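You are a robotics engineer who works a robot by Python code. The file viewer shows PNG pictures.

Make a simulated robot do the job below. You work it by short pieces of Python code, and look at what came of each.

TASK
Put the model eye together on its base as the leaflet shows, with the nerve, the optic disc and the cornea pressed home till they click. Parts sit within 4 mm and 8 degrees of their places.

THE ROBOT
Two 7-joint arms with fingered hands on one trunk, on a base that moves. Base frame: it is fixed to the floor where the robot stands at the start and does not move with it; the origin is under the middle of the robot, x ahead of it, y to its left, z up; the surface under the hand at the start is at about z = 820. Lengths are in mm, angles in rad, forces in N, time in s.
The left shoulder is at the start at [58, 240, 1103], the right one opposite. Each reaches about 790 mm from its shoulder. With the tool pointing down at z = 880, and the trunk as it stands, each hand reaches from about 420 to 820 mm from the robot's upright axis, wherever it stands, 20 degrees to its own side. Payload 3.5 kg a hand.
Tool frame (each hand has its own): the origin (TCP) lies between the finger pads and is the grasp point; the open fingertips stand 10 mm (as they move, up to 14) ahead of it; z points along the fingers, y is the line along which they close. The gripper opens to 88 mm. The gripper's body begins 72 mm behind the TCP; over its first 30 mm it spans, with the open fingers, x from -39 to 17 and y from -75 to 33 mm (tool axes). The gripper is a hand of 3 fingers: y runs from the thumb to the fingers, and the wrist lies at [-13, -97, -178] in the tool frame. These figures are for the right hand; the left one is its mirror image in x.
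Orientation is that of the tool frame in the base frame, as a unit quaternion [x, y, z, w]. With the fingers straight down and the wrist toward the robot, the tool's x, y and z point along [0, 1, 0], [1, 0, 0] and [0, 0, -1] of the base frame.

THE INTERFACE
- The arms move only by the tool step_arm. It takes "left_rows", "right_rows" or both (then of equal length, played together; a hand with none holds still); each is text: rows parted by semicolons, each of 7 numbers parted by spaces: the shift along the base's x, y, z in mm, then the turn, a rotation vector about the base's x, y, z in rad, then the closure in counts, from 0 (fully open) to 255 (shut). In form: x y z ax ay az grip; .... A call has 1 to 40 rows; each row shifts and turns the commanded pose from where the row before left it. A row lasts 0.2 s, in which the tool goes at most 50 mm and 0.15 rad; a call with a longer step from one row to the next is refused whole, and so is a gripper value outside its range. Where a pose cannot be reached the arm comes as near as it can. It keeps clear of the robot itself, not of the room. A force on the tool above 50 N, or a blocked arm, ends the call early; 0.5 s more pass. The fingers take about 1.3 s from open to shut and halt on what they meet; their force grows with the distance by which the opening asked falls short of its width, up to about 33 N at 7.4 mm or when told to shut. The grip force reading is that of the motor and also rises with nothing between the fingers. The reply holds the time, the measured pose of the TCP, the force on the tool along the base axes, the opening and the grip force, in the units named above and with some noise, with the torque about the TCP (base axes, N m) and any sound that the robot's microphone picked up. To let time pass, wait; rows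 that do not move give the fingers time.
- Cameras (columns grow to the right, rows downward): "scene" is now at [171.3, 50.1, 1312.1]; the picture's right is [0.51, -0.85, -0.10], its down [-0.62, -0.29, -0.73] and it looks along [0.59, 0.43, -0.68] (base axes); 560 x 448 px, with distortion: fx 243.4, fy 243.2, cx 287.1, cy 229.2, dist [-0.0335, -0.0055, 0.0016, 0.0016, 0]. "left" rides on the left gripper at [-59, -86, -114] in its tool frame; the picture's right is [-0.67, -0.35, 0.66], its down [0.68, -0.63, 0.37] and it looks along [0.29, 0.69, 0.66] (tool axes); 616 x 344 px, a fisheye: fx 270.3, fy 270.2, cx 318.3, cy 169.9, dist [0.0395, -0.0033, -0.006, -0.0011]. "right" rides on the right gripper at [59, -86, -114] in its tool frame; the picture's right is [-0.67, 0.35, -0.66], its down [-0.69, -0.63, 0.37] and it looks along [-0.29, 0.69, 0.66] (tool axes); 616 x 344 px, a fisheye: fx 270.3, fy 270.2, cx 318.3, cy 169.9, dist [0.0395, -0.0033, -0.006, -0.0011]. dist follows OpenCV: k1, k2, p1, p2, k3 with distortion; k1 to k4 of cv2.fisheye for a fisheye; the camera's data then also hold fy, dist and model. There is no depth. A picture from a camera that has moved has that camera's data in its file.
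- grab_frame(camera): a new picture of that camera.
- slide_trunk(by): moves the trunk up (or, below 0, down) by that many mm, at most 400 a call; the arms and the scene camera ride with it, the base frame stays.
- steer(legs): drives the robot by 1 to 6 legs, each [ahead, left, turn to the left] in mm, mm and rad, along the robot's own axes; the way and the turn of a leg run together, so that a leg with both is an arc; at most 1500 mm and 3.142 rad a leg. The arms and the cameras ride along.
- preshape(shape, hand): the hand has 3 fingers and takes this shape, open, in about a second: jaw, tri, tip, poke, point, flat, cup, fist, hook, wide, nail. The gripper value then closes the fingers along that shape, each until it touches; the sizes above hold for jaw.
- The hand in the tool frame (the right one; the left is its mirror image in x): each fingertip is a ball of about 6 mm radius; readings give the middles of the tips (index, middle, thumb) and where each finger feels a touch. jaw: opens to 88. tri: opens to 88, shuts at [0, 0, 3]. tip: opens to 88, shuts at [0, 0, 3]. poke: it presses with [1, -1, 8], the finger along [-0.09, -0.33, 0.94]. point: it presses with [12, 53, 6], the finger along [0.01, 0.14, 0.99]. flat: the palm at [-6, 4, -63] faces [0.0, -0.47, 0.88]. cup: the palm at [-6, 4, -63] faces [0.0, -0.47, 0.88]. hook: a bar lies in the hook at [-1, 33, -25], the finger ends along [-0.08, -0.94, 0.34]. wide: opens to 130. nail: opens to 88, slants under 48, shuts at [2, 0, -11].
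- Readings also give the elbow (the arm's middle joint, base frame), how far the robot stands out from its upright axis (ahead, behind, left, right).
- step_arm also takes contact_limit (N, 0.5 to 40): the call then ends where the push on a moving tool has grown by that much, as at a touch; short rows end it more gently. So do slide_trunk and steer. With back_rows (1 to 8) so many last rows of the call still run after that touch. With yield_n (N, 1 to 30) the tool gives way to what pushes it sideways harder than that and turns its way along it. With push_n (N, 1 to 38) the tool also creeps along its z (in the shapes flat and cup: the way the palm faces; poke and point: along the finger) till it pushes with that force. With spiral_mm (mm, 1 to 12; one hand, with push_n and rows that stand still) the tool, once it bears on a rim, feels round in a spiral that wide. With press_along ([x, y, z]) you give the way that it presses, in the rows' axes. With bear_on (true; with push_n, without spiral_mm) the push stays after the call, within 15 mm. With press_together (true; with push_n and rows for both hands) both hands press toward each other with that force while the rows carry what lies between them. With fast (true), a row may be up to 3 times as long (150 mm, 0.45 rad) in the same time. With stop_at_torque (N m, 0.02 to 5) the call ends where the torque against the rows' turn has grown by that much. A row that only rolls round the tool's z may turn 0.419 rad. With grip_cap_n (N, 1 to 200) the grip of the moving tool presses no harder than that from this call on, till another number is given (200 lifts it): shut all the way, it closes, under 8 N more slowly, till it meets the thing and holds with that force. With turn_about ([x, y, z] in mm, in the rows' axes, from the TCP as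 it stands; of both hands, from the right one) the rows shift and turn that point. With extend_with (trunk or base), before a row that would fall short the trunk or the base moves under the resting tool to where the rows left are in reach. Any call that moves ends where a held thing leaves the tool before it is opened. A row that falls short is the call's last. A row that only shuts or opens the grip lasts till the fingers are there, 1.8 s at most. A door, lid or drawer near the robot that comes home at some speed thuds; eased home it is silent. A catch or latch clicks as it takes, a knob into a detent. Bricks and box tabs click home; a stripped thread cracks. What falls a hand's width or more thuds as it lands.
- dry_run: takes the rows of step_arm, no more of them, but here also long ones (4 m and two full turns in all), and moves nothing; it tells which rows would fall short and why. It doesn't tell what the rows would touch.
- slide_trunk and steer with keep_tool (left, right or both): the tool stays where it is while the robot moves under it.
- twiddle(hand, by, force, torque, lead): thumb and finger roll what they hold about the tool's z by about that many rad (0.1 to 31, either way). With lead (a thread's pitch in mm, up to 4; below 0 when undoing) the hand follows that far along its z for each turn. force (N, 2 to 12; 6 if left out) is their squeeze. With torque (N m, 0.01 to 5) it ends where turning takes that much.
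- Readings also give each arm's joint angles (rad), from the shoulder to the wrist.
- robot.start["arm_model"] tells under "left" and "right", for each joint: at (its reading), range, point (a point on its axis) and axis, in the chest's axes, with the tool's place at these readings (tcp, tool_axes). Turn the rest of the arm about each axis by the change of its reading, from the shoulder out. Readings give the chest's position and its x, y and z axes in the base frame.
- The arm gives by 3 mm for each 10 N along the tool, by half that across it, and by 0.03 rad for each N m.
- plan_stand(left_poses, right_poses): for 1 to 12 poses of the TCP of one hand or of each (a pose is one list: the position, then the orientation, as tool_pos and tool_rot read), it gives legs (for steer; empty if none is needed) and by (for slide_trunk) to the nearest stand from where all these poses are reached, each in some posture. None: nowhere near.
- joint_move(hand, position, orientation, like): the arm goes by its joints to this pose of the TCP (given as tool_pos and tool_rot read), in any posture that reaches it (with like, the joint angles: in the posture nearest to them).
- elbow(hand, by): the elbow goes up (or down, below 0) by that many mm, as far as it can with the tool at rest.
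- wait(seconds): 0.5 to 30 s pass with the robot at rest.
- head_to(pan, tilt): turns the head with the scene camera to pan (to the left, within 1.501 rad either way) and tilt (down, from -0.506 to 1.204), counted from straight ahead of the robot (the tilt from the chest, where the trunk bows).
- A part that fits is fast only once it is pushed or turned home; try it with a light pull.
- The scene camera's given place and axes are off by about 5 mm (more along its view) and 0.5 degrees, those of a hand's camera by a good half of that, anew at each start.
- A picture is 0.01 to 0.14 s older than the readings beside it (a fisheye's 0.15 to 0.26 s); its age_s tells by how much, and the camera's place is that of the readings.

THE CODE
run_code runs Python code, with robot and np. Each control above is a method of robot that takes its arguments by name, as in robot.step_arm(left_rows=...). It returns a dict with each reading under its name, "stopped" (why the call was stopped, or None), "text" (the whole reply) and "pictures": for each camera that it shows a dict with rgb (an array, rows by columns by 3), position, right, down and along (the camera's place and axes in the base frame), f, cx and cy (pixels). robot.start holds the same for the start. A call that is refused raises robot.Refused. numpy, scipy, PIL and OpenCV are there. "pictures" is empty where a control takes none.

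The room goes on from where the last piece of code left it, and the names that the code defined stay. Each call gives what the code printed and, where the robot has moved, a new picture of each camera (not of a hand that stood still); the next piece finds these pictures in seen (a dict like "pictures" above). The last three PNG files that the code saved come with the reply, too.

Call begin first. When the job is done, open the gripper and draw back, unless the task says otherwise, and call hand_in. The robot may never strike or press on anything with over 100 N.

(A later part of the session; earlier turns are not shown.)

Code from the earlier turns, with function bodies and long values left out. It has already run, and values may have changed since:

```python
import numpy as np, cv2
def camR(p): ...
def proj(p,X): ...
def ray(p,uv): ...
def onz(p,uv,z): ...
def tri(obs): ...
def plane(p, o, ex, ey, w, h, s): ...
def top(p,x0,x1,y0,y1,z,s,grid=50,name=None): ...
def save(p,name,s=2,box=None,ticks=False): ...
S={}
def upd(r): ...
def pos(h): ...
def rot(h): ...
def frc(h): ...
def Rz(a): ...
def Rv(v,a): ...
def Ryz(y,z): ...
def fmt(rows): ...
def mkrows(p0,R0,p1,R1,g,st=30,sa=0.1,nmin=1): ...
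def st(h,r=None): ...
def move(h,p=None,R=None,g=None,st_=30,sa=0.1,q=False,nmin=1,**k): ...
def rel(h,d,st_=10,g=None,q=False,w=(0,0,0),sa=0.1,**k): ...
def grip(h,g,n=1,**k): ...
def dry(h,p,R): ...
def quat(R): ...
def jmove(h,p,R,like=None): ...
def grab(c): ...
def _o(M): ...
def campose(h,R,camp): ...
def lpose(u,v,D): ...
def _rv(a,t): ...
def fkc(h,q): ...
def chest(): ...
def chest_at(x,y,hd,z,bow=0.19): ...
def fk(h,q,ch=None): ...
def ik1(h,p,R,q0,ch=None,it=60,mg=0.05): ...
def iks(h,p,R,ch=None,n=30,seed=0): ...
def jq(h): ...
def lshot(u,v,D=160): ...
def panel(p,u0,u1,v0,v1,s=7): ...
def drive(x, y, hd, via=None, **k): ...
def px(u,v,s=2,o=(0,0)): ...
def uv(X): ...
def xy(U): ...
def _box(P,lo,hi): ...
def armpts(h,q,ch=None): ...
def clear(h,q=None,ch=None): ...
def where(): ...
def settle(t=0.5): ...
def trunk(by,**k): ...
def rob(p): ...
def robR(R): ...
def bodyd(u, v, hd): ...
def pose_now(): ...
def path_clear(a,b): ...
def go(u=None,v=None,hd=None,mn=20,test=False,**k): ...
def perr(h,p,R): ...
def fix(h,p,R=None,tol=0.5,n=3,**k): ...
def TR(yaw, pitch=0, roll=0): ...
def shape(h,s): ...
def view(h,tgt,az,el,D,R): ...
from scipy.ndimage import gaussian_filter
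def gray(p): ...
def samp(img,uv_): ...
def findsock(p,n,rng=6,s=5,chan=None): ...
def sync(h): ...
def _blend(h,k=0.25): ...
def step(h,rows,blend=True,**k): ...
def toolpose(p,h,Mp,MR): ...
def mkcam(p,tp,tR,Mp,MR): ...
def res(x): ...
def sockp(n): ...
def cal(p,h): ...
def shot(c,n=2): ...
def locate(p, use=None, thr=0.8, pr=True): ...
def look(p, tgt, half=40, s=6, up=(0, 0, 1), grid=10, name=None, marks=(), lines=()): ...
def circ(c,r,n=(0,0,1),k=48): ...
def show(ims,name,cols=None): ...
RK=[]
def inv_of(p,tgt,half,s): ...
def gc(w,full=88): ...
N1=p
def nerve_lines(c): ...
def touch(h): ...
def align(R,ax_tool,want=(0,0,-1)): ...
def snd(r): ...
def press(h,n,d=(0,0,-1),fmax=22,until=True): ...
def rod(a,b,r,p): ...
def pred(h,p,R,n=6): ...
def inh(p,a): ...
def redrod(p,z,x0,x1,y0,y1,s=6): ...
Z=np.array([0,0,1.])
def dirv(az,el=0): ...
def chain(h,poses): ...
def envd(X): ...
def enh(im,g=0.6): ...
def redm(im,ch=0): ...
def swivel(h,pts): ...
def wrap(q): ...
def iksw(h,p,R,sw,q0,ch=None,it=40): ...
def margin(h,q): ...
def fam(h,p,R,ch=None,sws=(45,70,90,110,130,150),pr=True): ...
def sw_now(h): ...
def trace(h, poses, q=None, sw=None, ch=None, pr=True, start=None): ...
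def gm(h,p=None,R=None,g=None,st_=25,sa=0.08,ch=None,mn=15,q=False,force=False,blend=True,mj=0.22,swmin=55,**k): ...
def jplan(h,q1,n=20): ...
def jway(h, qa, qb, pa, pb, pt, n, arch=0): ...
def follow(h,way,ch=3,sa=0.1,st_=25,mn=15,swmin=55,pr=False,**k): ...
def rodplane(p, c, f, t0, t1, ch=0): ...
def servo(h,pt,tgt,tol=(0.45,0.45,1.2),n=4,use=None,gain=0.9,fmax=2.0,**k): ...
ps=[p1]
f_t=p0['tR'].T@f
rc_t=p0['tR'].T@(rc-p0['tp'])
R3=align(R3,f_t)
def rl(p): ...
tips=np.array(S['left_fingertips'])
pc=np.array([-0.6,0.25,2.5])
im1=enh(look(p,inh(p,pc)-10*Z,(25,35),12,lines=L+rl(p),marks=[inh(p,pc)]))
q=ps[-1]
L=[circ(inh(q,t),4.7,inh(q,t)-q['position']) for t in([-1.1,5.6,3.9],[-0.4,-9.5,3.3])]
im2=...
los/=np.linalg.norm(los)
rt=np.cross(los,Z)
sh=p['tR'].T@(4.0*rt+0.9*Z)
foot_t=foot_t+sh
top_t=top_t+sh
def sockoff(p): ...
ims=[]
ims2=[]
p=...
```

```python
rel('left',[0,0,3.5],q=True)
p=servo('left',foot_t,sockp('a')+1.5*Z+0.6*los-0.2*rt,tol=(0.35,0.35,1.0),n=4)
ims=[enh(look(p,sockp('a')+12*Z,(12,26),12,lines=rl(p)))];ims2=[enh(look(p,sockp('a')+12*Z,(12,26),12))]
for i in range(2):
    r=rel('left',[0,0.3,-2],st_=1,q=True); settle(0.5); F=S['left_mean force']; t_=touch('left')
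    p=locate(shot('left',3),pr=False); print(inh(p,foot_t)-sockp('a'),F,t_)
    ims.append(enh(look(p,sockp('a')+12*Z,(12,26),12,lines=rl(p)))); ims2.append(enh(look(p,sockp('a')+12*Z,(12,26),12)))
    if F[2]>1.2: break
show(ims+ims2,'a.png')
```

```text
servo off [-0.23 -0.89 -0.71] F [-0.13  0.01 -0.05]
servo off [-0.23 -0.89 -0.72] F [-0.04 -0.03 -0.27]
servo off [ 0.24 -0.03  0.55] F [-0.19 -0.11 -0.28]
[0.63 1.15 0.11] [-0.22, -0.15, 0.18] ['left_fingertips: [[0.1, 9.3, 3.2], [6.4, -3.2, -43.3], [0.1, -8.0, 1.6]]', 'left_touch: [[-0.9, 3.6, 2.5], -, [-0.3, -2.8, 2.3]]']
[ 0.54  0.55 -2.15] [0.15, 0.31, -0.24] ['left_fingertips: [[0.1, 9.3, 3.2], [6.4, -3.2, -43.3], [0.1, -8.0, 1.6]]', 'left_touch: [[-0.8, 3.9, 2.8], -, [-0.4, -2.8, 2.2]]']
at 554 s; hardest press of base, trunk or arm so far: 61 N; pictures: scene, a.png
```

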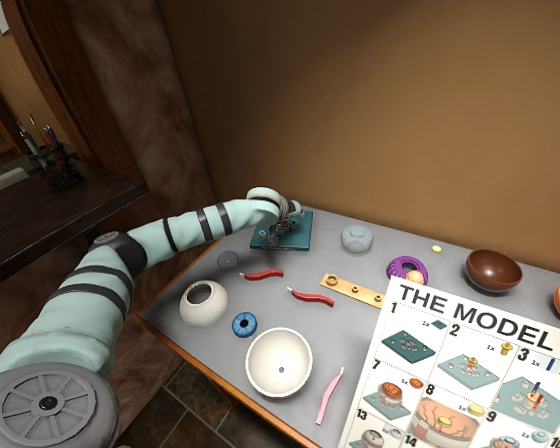

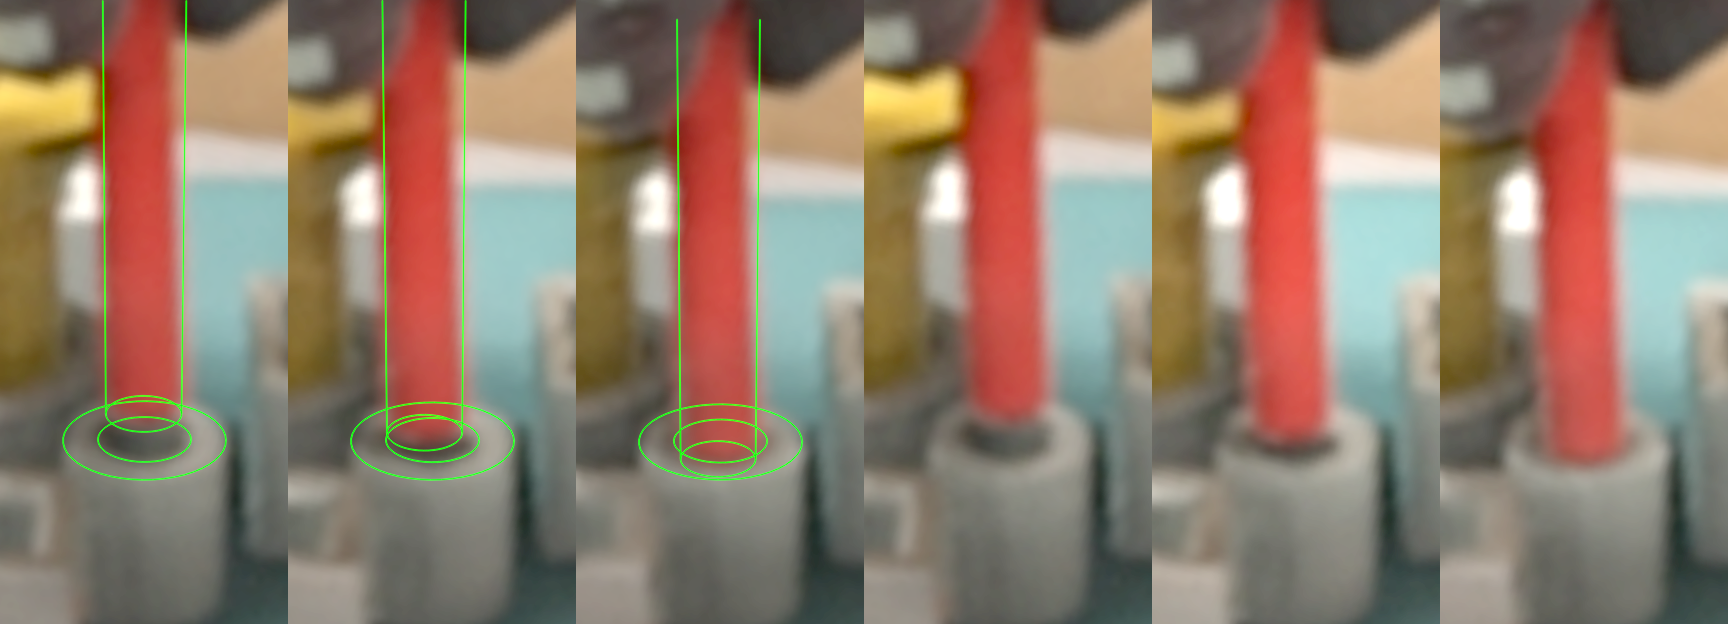

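```python
ims=[]
for i in range(5):
    r=rel('left',[0,0.15,-2],st_=1,q=True); settle(0.5); F=S['left_mean force']; t_=touch('left')
    p=locate(shot('left',2),pr=False); print(inh(p,foot_t)-sockp('a'),F,t_[1:])
    ims.append(enh(look(p,sockp('a')+14*Z,(16,28),10)))
    if np.linalg.norm(F)>1.4: break
show(ims,'a.png')
```

```text
[ 1.03  2.14 -4.18] [0.16, 0.24, 0.09] ['left_touch: [[-1.1, 3.4, 3.2], -, [0.1, -3.3, 2.4]]']
[ 0.45  1.78 -5.24] [-0.58, -0.48, 1.22] ['left_touch: [[-0.6, 4.0, 2.9], -, [0.3, -5.8, 4.8]]']
at 558 s; hardest press of base, trunk or arm so far: 61 N; pictures: scene, left, a.png
```

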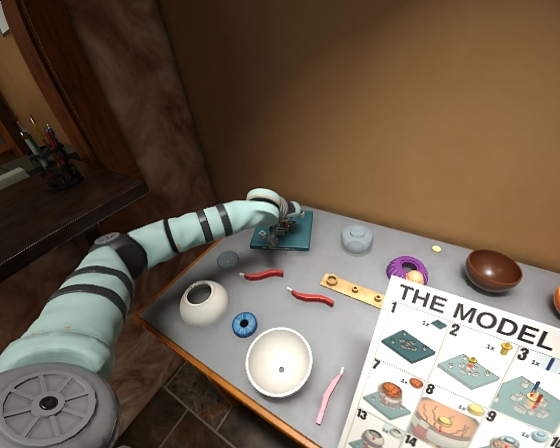

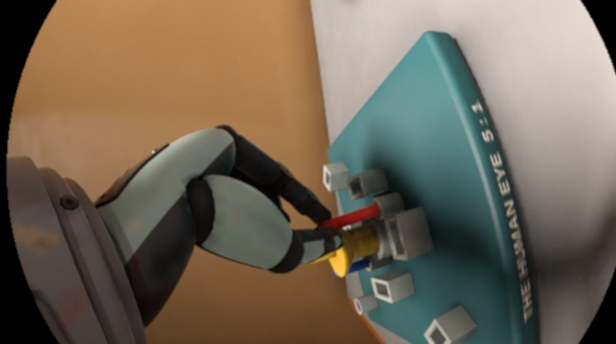

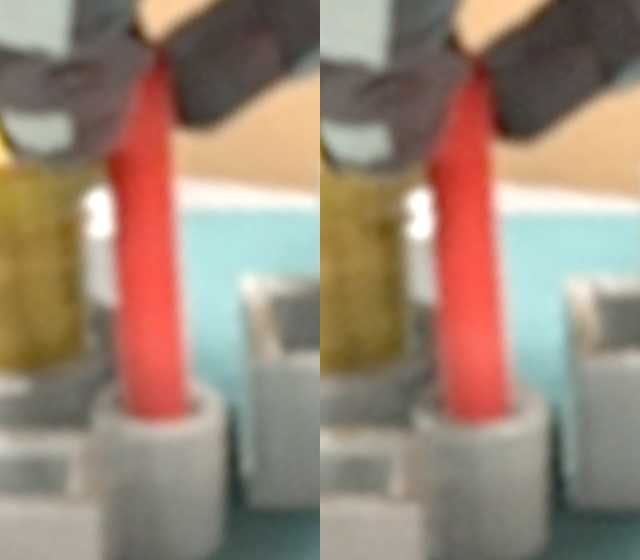

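```python
ims=[]
for d in([-0.4,-2.2,0],[0,-0.5,-2],[0,-0.3,-2]):
    r=rel('left',d,st_=1,q=True); settle(0.5); F=S['left_mean force']; t_=touch('left')
    p=locate(shot('left',2),pr=False); print(inh(p,foot_t)-sockp('a'),F,t_[1:])
    ims.append(enh(look(p,sockp('a')+14*Z,(16,28),10)))
    if np.linalg.norm(F)>1.5: break
if (inh(p,foot_t)-sockp('a'))[2]<-6:
    grip('left',gc(13)); settle(); p=locate(shot('left',2),pr=False); a_=sockp('a')
    ims.append(enh(look(p,a_+14*Z,(16,28),10,lines=rod(a_+[0,0,23.5],a_+[0,0,-12],3.2,p))))
show(ims,'a.png')
```

```text
[-0.08 -0.38 -5.93] [-0.06, 0.53, 0.54] ['left_touch: [[-0.5, 4.5, 2.8], -, [-0.5, -2.8, 2.0]]']
locate: none
[ 0.32 -1.87 -7.27] [-0.28, -0.42, -0.11] ['left_touch: [[-0.9, 4.0, 3.2], -, [0.1, -2.9, 3.4]]']
locate: none
[ 0.14 -2.29 -9.8 ] [-0.88, -0.66, 2.92] ['left_touch: [[-1.0, 4.0, 2.8], -, [2.5, -6.1, 5.3]]']
left p=[655.6 534.9 885.5] F=[-0.8  0.3 -0.4] T=[ 0.    0.   -0.01] open=11.9 ff=0.0
locate: none
at 565 s; hardest press of base, trunk or arm so far: 61 N; pictures: scene, left, a.png
```

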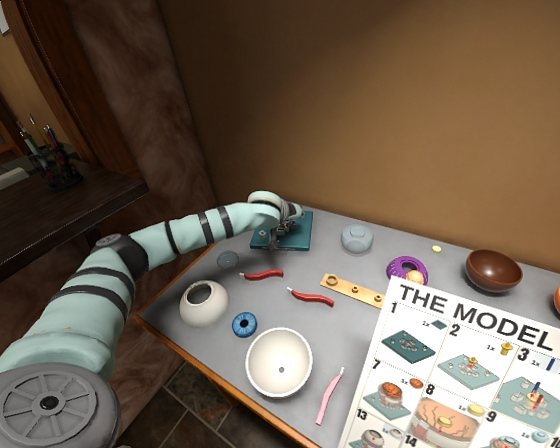

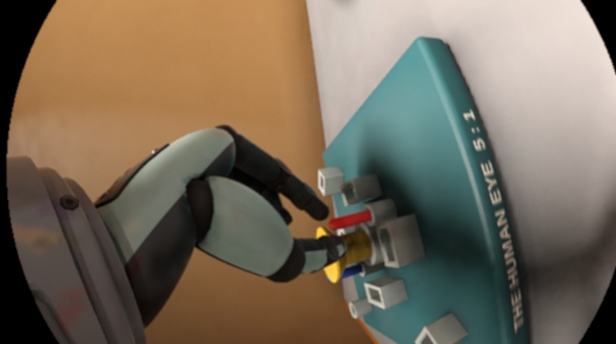

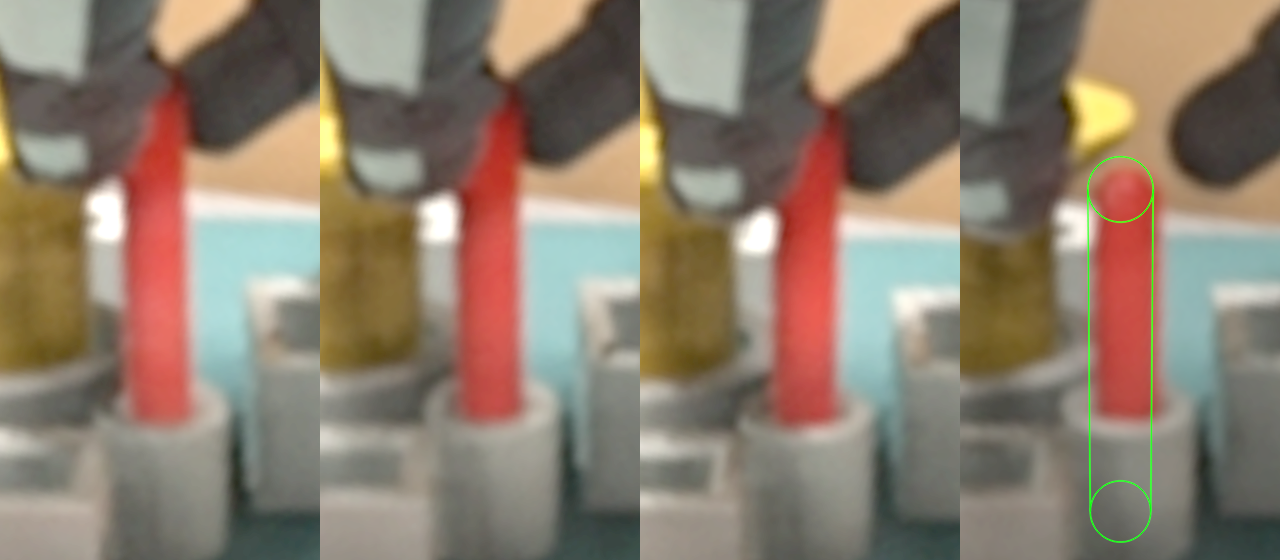

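```python
rel('left',[-3,-10,30],st_=6); sync('left')
gm('left',[620,490,960],R3,q=True)
gm('left',[580,500,950],TR(10,10))
shape('left','fist'); 
MV=[]
for tg,az,el,D,R in[([495,480,830],20,80,190,TR(20,0)),([505,350,830],20,80,190,TR(10,0)),([500,420,830],-30,55,200,TR(-30,10))]:
    t=view('left',tg,az,el,D,R); print(t); gm('left',t,R,q=True); MV.append(shot('left',4))
show([top(MV[0],430,550,430,570,841,6,grid=10),top(MV[1],450,570,280,420,841,6,grid=10)],'a.png')
look(MV[2],[490,495,830],(75,50),8,name='b.png');
```

```text
left p=[653.9 525.2 915.3] F=[0.  0.2 0. ] T=[ 0.01 -0.03  0.02] open=14.5 ff=0.0
err 0.8 mm 0.2 deg q [ 0.84  1.35 -0.59  1.89  1.24 -1.22  1.16] sw 83 ('ledge', 52) left p=[579.7 500.1 950.7] F=[-0.1  0.2  1.7] T=[ 0.01 -0.02  0.  ] open=14.5 ff=0.1
fist 0.0 [[-3.6, -5.3, -44.0], [8.0, -7.0, -43.4], [-17.4, 18.6, -17.2]]
[524.63 553.57 903.11]
[548.44 411.75 903.11]
[520.64 476.21 896.5 ]
at 584 s; hardest press of base, trunk or arm so far: 61 N; pictures: scene, left, a.png, b.png
```

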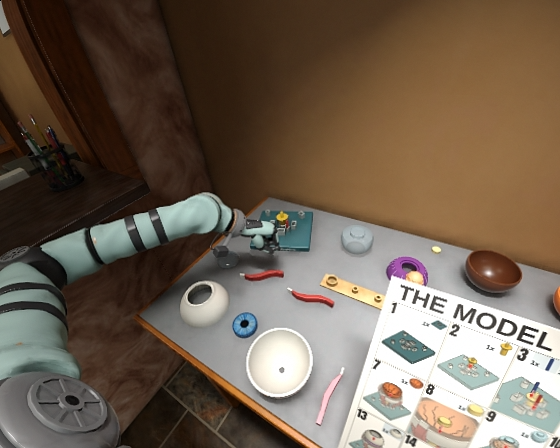

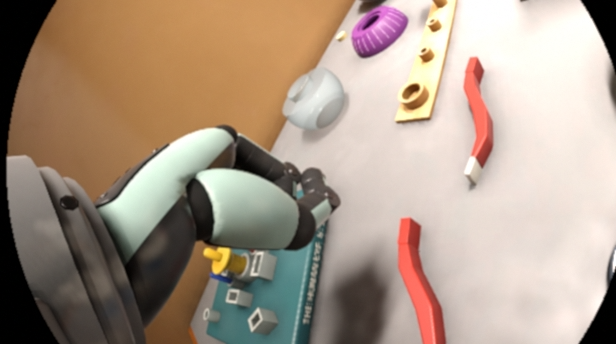

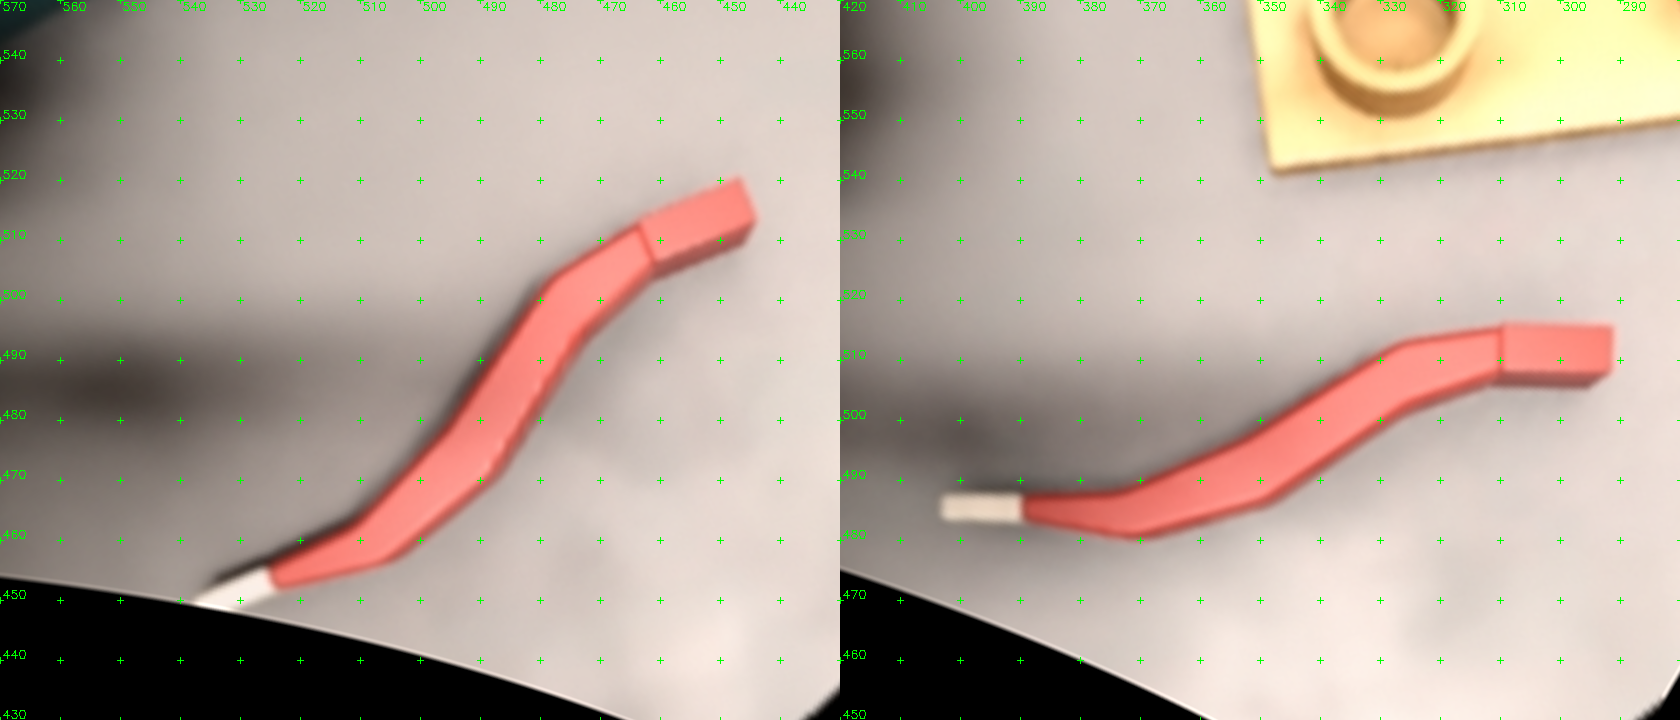

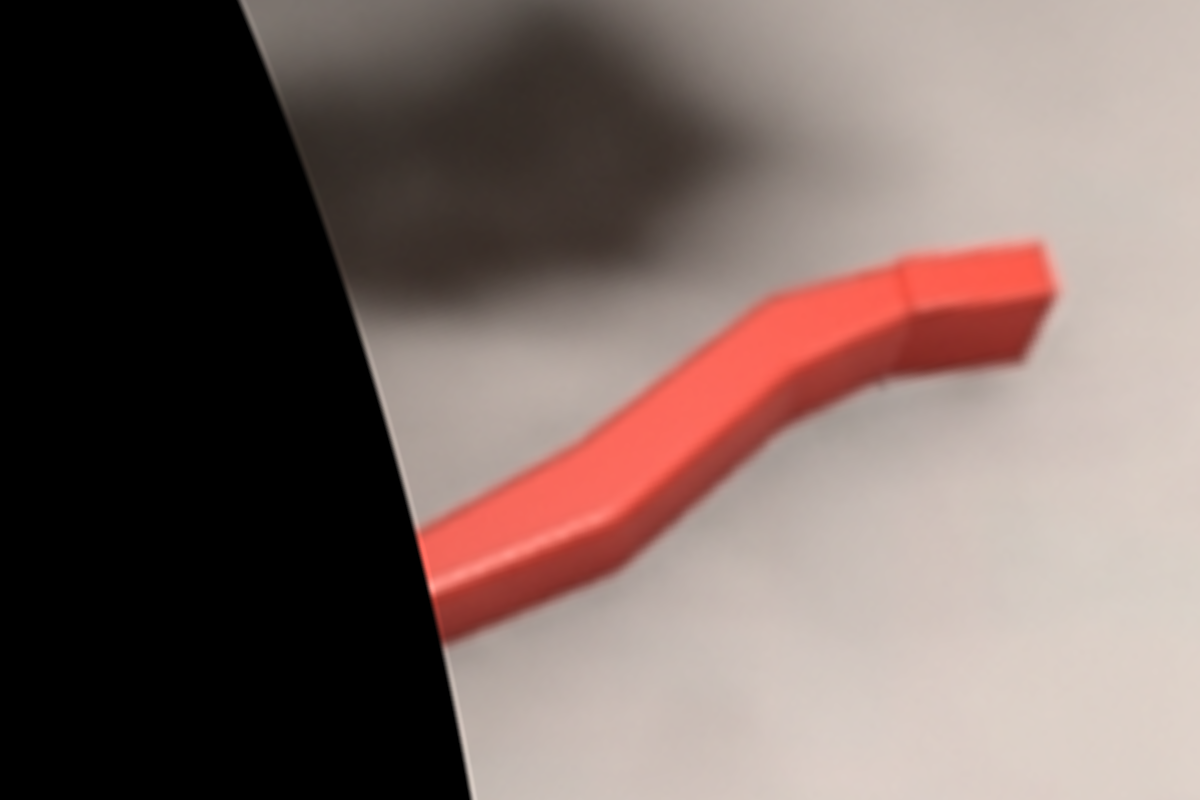

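```python
gm('left',[560,450,1000],TR(-10,0),q=True)
gm('left',[545,400,1130],TR(-45,0,15),q=True)
shape('left','jaw')
d=pos('left')+[0,0,50]-grab('scene')['position']; print(d,sw_now('left'))
upd(robot.head_to(pan=0.55,tilt=0.15))
ims=[]
for w in(10,30,88):
    grip('left',gc(w),grip_cap_n=200); settle(); p=shot('scene',3); R=rot('left'); t=pos('left')
    im=plane(p,t+R@np.array([0,-130,-200]),R[:,1],R[:,2],210,225,2.8).copy()
    for y in range(-120,81,20):
        for z in range(-200,21,20): cv2.drawMarker(im,(int((y+130)*2.8),int((z+200)*2.8)),(0,255,0) if y and z else (255,0,0),cv2.MARKER_CROSS,5,1)
    ims.append(im)
show(ims,'a.png'); print(R.T@(p['position']-t))
```

```text
jaw 75.8 [[-6.8, 45.9, 2.7], [9.4, 42.1, 2.9], [-2.6, -47.3, 2.6]]
[ 327.3  258.9 -158.5] 74.69063314796256
left p=[ 545.9  399.2 1129. ] F=[-0.7 -0.6 -0.1] T=[ 0.    0.03 -0.01] open=11.4 ff=0.1
left p=[ 545.9  399.2 1129. ] F=[ 0.2 -1.  -0.9] T=[ 0.   -0.01  0.01] open=29.8 ff=0.0
left p=[ 545.9  399.2 1129. ] F=[ 0.1 -0.1  0.5] T=[ 0.   -0.01  0.03] open=88.1 ff=0.1
[-329.25  -50.7  -341.02]
at 599 s; hardest press of base, trunk or arm so far: 61 N; pictures: scene, left, a.png
```

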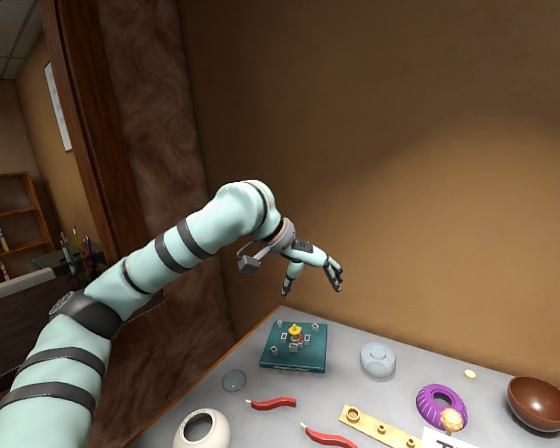

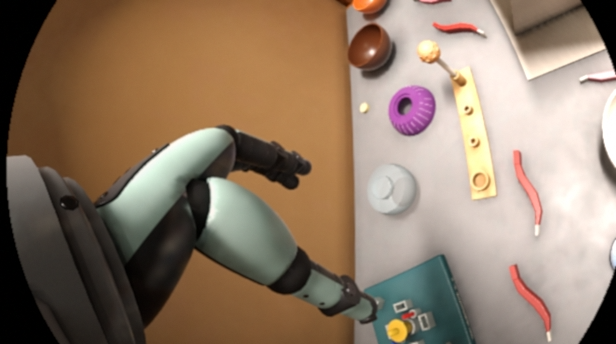

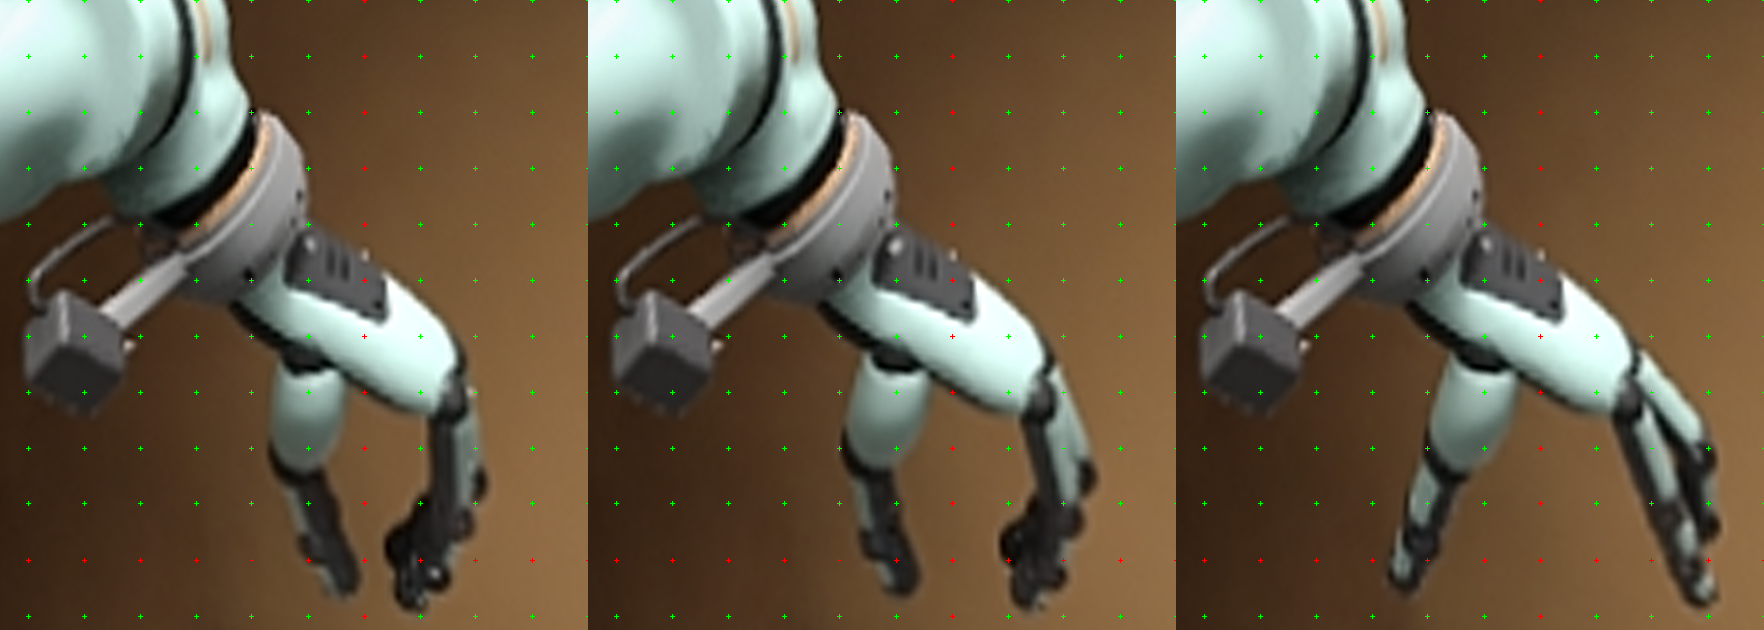

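```python
upd(robot.head_to(pan=0.5,tilt=0.55))
def mframe(o,az):  # lying on side 1: origin = foot bottom centre; columns: h, o, t(up)
    h=dirv(az); return np.array(o,float),np.array([h,np.cross(Z,h),Z]).T
pts=[((1612,326),(1612,371)),((1501,324),(1501,370)),((1405,343),(1412,400)),((1258,435),(1270,500)),((1128,491),(1138,538)),((1022,496),(1022,520)),((942,494),(942,519))]
pxB=[[proj(MV[1],[570-v/6,420-(u-840)/6,841]) for u,v in st_] for st_ in pts]
tB=np.array([500,345,832.])
ims=[look(q,tB,(70,32),8) for q in(RK[0],MV[2],N1)]
show(ims,'a.png',1)
IV=[inv_of(q,tB,(70,32),8) for q in(RK[0],MV[2],N1)]
print([q['position'] for q in(RK[0],MV[2],N1,MV[1])])
```

```text
[array([ 450.37,  255.49, 1003.52]), array([403.6 , 472.28, 992.75]), array([ 507.27,  245.51, 1022.06]), array([ 475.89,  335.18, 1015.42])]
at 600 s; hardest press of base, trunk or arm so far: 61 N; pictures: scene, a.png
```

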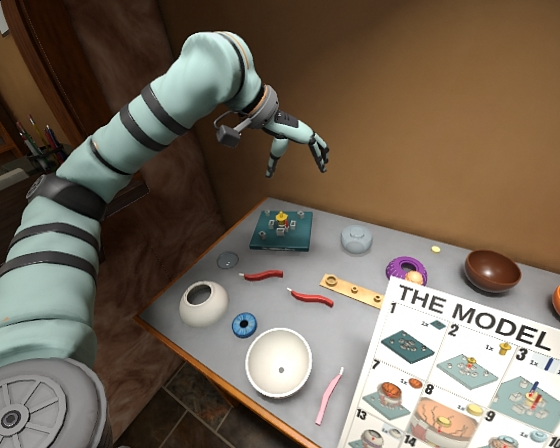

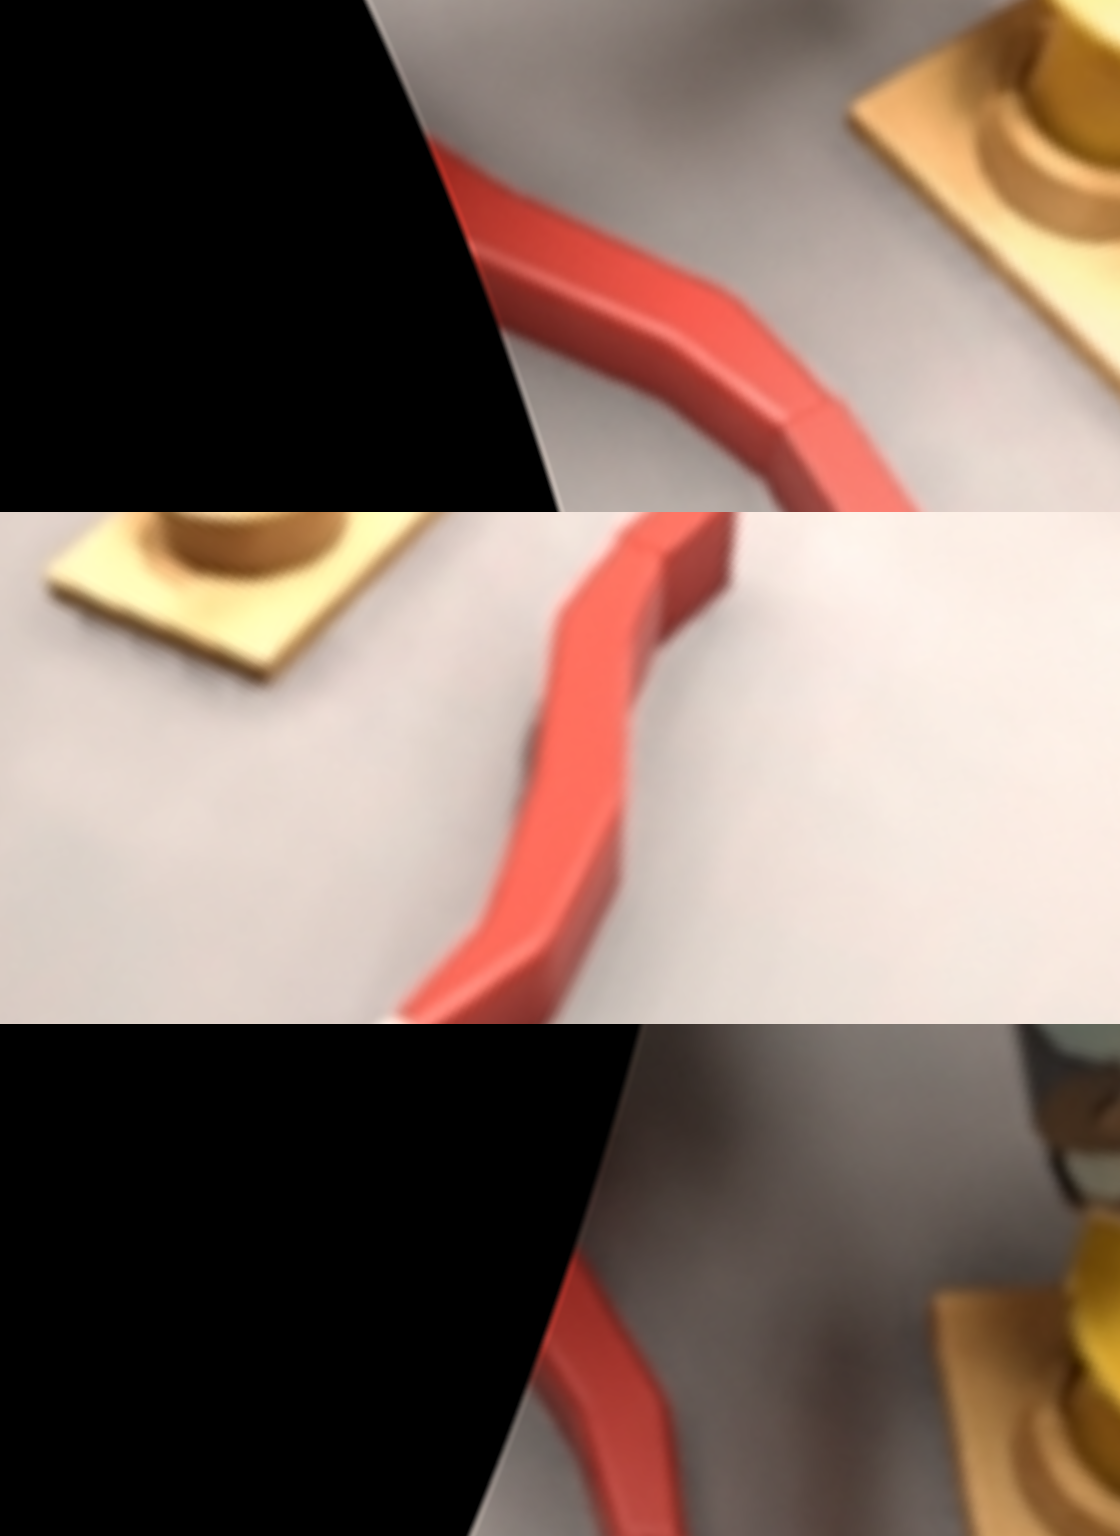

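```python
shape('left','fist')
gm('left',[540,430,1000],TR(-5,25),q=True)
for tg,az,el,D,R in[([500,345,832],0,38,175,TR(-8,32)),([500,345,832],0,60,175,TR(-3,10))]:
    t=view('left',tg,az,el,D,R); print(t); gm('left',t,R,q=True); MV.append(shot('left',4))
lib12=r'''
# muscle stations: h_in,r_in,h_out,r_out,halfwidth
RED=np.array([[0,-3.75,0,3.75,8.7],[18.5,-3.75,18.5,3.75,8.7],[34.5,-0.4,33.3,9.0,8.5],[58.9,15.1,56.8,25.9,9.3],[80.5,24.6,78.7,32.5,9.0],[98.2,25.7,98.2,29.7,9.0],[111.5,25.4,111.5,29.6,9.0]])
def mverts(M): return np.array([[[a,b,w],[c,d,w],[c,d,-w],[a,b,-w]] for a,b,c,d,w in M])
def medges(M,o,R,cam,vis=False):
    V_=mverts(M)@R.T+o; n=len(M); out=[]
    def front(i,k):
        if i<0: a=V_[0,0]; nn=V_[0].mean(0)-V_[1].mean(0); nn=np.cross(V_[0,1]-a,V_[0,3]-a)*np.sign(np.cross(V_[0,1]-a,V_[0,3]-a)@nn); return nn@(cam-a)>0
        if i>=n-1: a=V_[-1,0]; nn=V_[-1].mean(0)-V_[-2].mean(0); nn=np.cross(V_[-1,1]-a,V_[-1,3]-a)*np.sign(np.cross(V_[-1,1]-a,V_[-1,3]-a)@nn); return nn@(cam-a)>0
        q=np.array([V_[i,k],V_[i,(k+1)%4],V_[i+1,(k+1)%4],V_[i+1,k]]); nn=np.cross(q[2]-q[0],q[3]-q[1]); c=q.mean(0)
        if nn@(c-V_[i:i+2].mean((0,1)))<0: nn=-nn
        return nn@(cam-c)>0
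    for i in range(n-1):
        for k in range(4):
            a,b=front(i,k),front(i,(k-1)%4)
            if (a or b) if vis else a!=b: out.append(((i,k),(i+1,k),i))
    for i in range(n):
        for k in range(4):
            a,b=front(i-1,k),front(i,k)
            if (a or b) if vis else a!=b: out.append(((i,k),(i,(k+1)%4),min(i,n-2) if b else max(i-1,0)))
    return V_,out
def mlines(M,o,R,p):
    V_,ed=medges(M,o,R,p['position'],True); return [np.array([V_[a],V_[b]]) for a,b,_ in ed]
def chroma(p,kind='red'):
    a=p['rgb'].astype(np.float32)**1.0; return (a[...,0]-a[...,1])/(a.sum(2)/3+25)
def mobs(M,o,R,p,rng=3.0,segs=None,thr=0.25,img=None):
    V_,ed=medges(M,o,R,p['position']); img=chroma(p) if img is None else img; ob=[]; s=np.arange(-rng-2,rng+2.01,0.1)
    for a,b,sg in ed:
        if sg>=len(M)-2 or (segs is not None and sg not in segs): continue
        A,B=V_[a],V_[b]; L=np.linalg.norm(B-A); k=max(2,int(L/3))
        for t in(np.arange(k)+.5)/k*0.7+0.15:
            X=A+(B-A)*t; v=X-p['position']; m=np.cross(v,B-A)
            if np.linalg.norm(m)<0.25*np.linalg.norm(v)*L: continue
            m/=np.linalg.norm(m)
            if m@(X-V_[sg:sg+2].mean((0,1)))<0: m=-m
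            U=proj(p,X+s[:,None]*m)
            if U.min()<2 or U[:,0].max()>p['rgb'].shape[1]-3 or U[:,1].max()>p['rgb'].shape[0]-3: continue
            g=samp(p['rgb'].astype(np.float32),U[None])[0]; y=samp(img,U[None])[0]; d=gaussian_filter(y,4,order=1)
            j=20+np.argmin(d[20:-20])
            if y[j-18]-y[j+18]<thr: continue
            # half-way in linear colour between inside and outside
            gl=(np.maximum(g,0)/255)**GAM; ci,co=gl[j-18],gl[j+18]; w=(gl[j-18:j+19]-co)@(ci-co)/((ci-co)@(ci-co))
            jj=j-18+w.clip(0,1).sum()-0.5
            ob.append((a,b,t,ray(p,proj(p,X+m*np.interp(jj,np.arange(len(s)),s))),np.sign(np.cross(v,B-A)@m),float(g[j+18].mean())))
    return ob
GAM=1.0
def mres(M,o,R,p,ob):
    V_=mverts(M)@R.T+o; out=[]
    for a,b,t,r,sg,_ in ob:
        A,B=V_[a],V_[b]; X=A+(B-A)*t; n=np.cross(r,B-A); n/=np.linalg.norm(n); out.append(sg*(n@(X-p['position'])))
    return np.array(out)
'''
open('lib12.py','w').write(lib12); exec(lib12)
oB,RB=mframe([511.95,291.3,831.5],89.4)
ims=[look(q,tB,(70,28),10,up=(1,0,0.5),lines=mlines(RED,oB,RB,q)) for q in(MV[3],MV[4],MV[1])]
show(ims,'a.png',1)
```

```text
fist 0.2 [[-4.2, -5.2, -45.1], [7.7, -6.7, -43.7], [-18.2, 17.1, -16.0]]
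[502.35 384.87 888.64]
Traceback (most recent call last):
  File "code92", line 5, in <module>
    t=view('left',tg,az,el,D,R); print(t); gm('left',t,R,q=True); MV.append(shot('left',4))
                                           ~~^^^^^^^^^^^^^^^^^^^
Exception: plan: (0.21, 4) ('sclera1', 25) e=0.000 q=[ 0.35  1.31 -0.58  2.3   0.2  -0.79  1.49]
at 606 s; hardest press of base, trunk or arm so far: 61 N; pictures: scene, left
```

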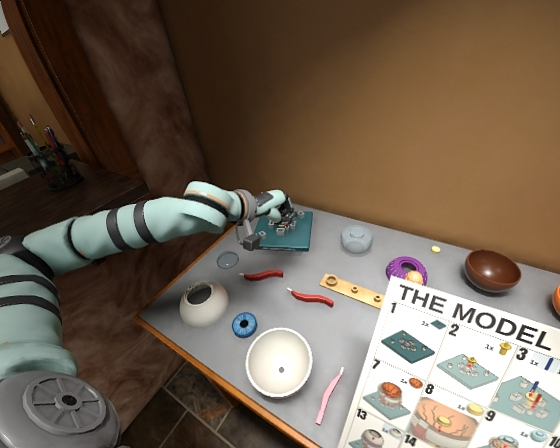

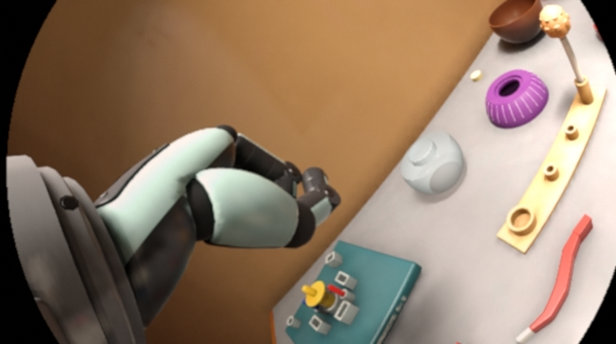

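```python
lib12=r'''
# muscle stations: h_in,r_in,h_out,r_out,halfwidth
RED=np.array([[0,-3.75,0,3.75,8.7],[18.5,-3.75,18.5,3.75,8.7],[34.5,-0.4,33.3,9.0,8.5],[58.9,15.1,56.8,25.9,9.3],[80.5,24.6,78.7,32.5,9.0],[98.2,25.7,98.2,29.7,9.0],[111.5,25.4,111.5,29.6,9.0]])
def mverts(M): return np.array([[[a,b,w],[c,d,w],[c,d,-w],[a,b,-w]] for a,b,c,d,w in M])
def medges(M,o,R,cam,vis=False):
    V_=mverts(M)@R.T+o; n=len(M); out=[]
    def front(i,k):
        if i<0 or i>=n-1:
            j,j2=(0,1) if i<0 else(-1,-2); a=V_[j,0]; nn=np.cross(V_[j,1]-a,V_[j,3]-a); nn*=np.sign(nn@(V_[j].mean(0)-V_[j2].mean(0))); return nn@(cam-a)>0
        q=np.array([V_[i,k],V_[i,(k+1)%4],V_[i+1,(k+1)%4],V_[i+1,k]]); nn=np.cross(q[2]-q[0],q[3]-q[1]); c=q.mean(0)
        if nn@(c-V_[i:i+2].mean((0,1)))<0: nn=-nn
        return nn@(cam-c)>0
    for i in range(n-1):
        for k in range(4):
            a,b=front(i,k),front(i,(k-1)%4)
            if (a or b) if vis else a!=b: out.append(((i,k),(i+1,k),i))
    for i in range(n):
        for k in range(4):
            a,b=front(i-1,k),front(i,k)
            if (a or b) if vis else a!=b: out.append(((i,k),(i,(k+1)%4),min(i,n-2) if b else max(i-1,0)))
    return V_,out
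def mlines(M,o,R,p):
    V_,ed=medges(M,o,R,p['position'],True); return [np.array([V_[a],V_[b]]) for a,b,_ in ed]
def chroma(p):
    a=p['rgb'].astype(np.float32); return (a[...,0]-a[...,1])/(a.sum(2)/3+25)
GAM=1.0
def mobs(M,o,R,p,rng=3.0,segs=None,thr=0.25,dark=0):
    V_,ed=medges(M,o,R,p['position']); img=chroma(p); rgb=p['rgb'].astype(np.float32); ob=[]; s=np.arange(-rng-2,rng+2.01,0.1)
    for a,b,sg in ed:
        if sg>=len(M)-2 or (segs is not None and sg not in segs): continue
        A,B=V_[a],V_[b]; L=np.linalg.norm(B-A); k=max(2,int(L/3))
        for t in(np.arange(k)+.5)/k*0.7+0.15:
            X=A+(B-A)*t; v=X-p['position']; m=np.cross(v,B-A)
            if np.linalg.norm(m)<0.25*np.linalg.norm(v)*L: continue
            m/=np.linalg.norm(m)
            if m@(X-V_[sg:sg+2].mean((0,1)))<0: m=-m
            U=proj(p,X+s[:,None]*m)
            if U.min()<2 or U[:,0].max()>rgb.shape[1]-3 or U[:,1].max()>rgb.shape[0]-3: continue
            g=samp(rgb,U[None])[0]; y=samp(img,U[None])[0]; d=gaussian_filter(y,4,order=1)
            j=20+np.argmin(d[20:-20])
            if y[j-18]-y[j+18]<thr or g[j+18].mean()<dark: continue
            gl=(np.maximum(g,0)/255)**GAM; ci,co=gl[j-18],gl[j+18]; w=(gl[j-18:j+19]-co)@(ci-co)/((ci-co)@(ci-co))
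            jj=j-18+w.clip(0,1).sum()-0.5
            ob.append((a,b,t,ray(p,proj(p,X+m*np.interp(jj,np.arange(len(s)),s))),np.sign(np.cross(v,B-A)@m),X+m*np.interp(jj,np.arange(len(s)),s)))
    return ob
def mres(M,o,R,p,ob):
    V_=mverts(M)@R.T+o; out=[]
    for a,b,t,r,sg,_ in ob:
        A,B=V_[a],V_[b]; X=A+(B-A)*t; n=np.cross(r,B-A); n/=np.linalg.norm(n); out.append(sg*(n@(X-p['position'])))
    return np.array(out)
'''
open('lib12.py','w').write(lib12); exec(lib12)
for tg,az,el,D,R in[([500,345,832],0,48,195,TR(-12,14)),([500,345,832],-10,64,185,TR(-15,5))]:
    t=view('left',tg,az,el,D,R); print(t); gm('left',t,R,q=True); MV.append(shot('left',4))
oB,RB=mframe([511.95,291.3,831.5],89.4)
ims=[look(q,tB,(70,28),10,up=(1,0,0.5),lines=mlines(RED,oB,RB,q)) for q in(MV[3],MV[4],MV[1])]
show(ims,'a.png',1)
```

```text
[490.38 379.63 887.1 ]
[527.75 391.33 892.21]
at 612 s; hardest press of base, trunk or arm so far: 61 N; pictures: scene, left, a.png
```

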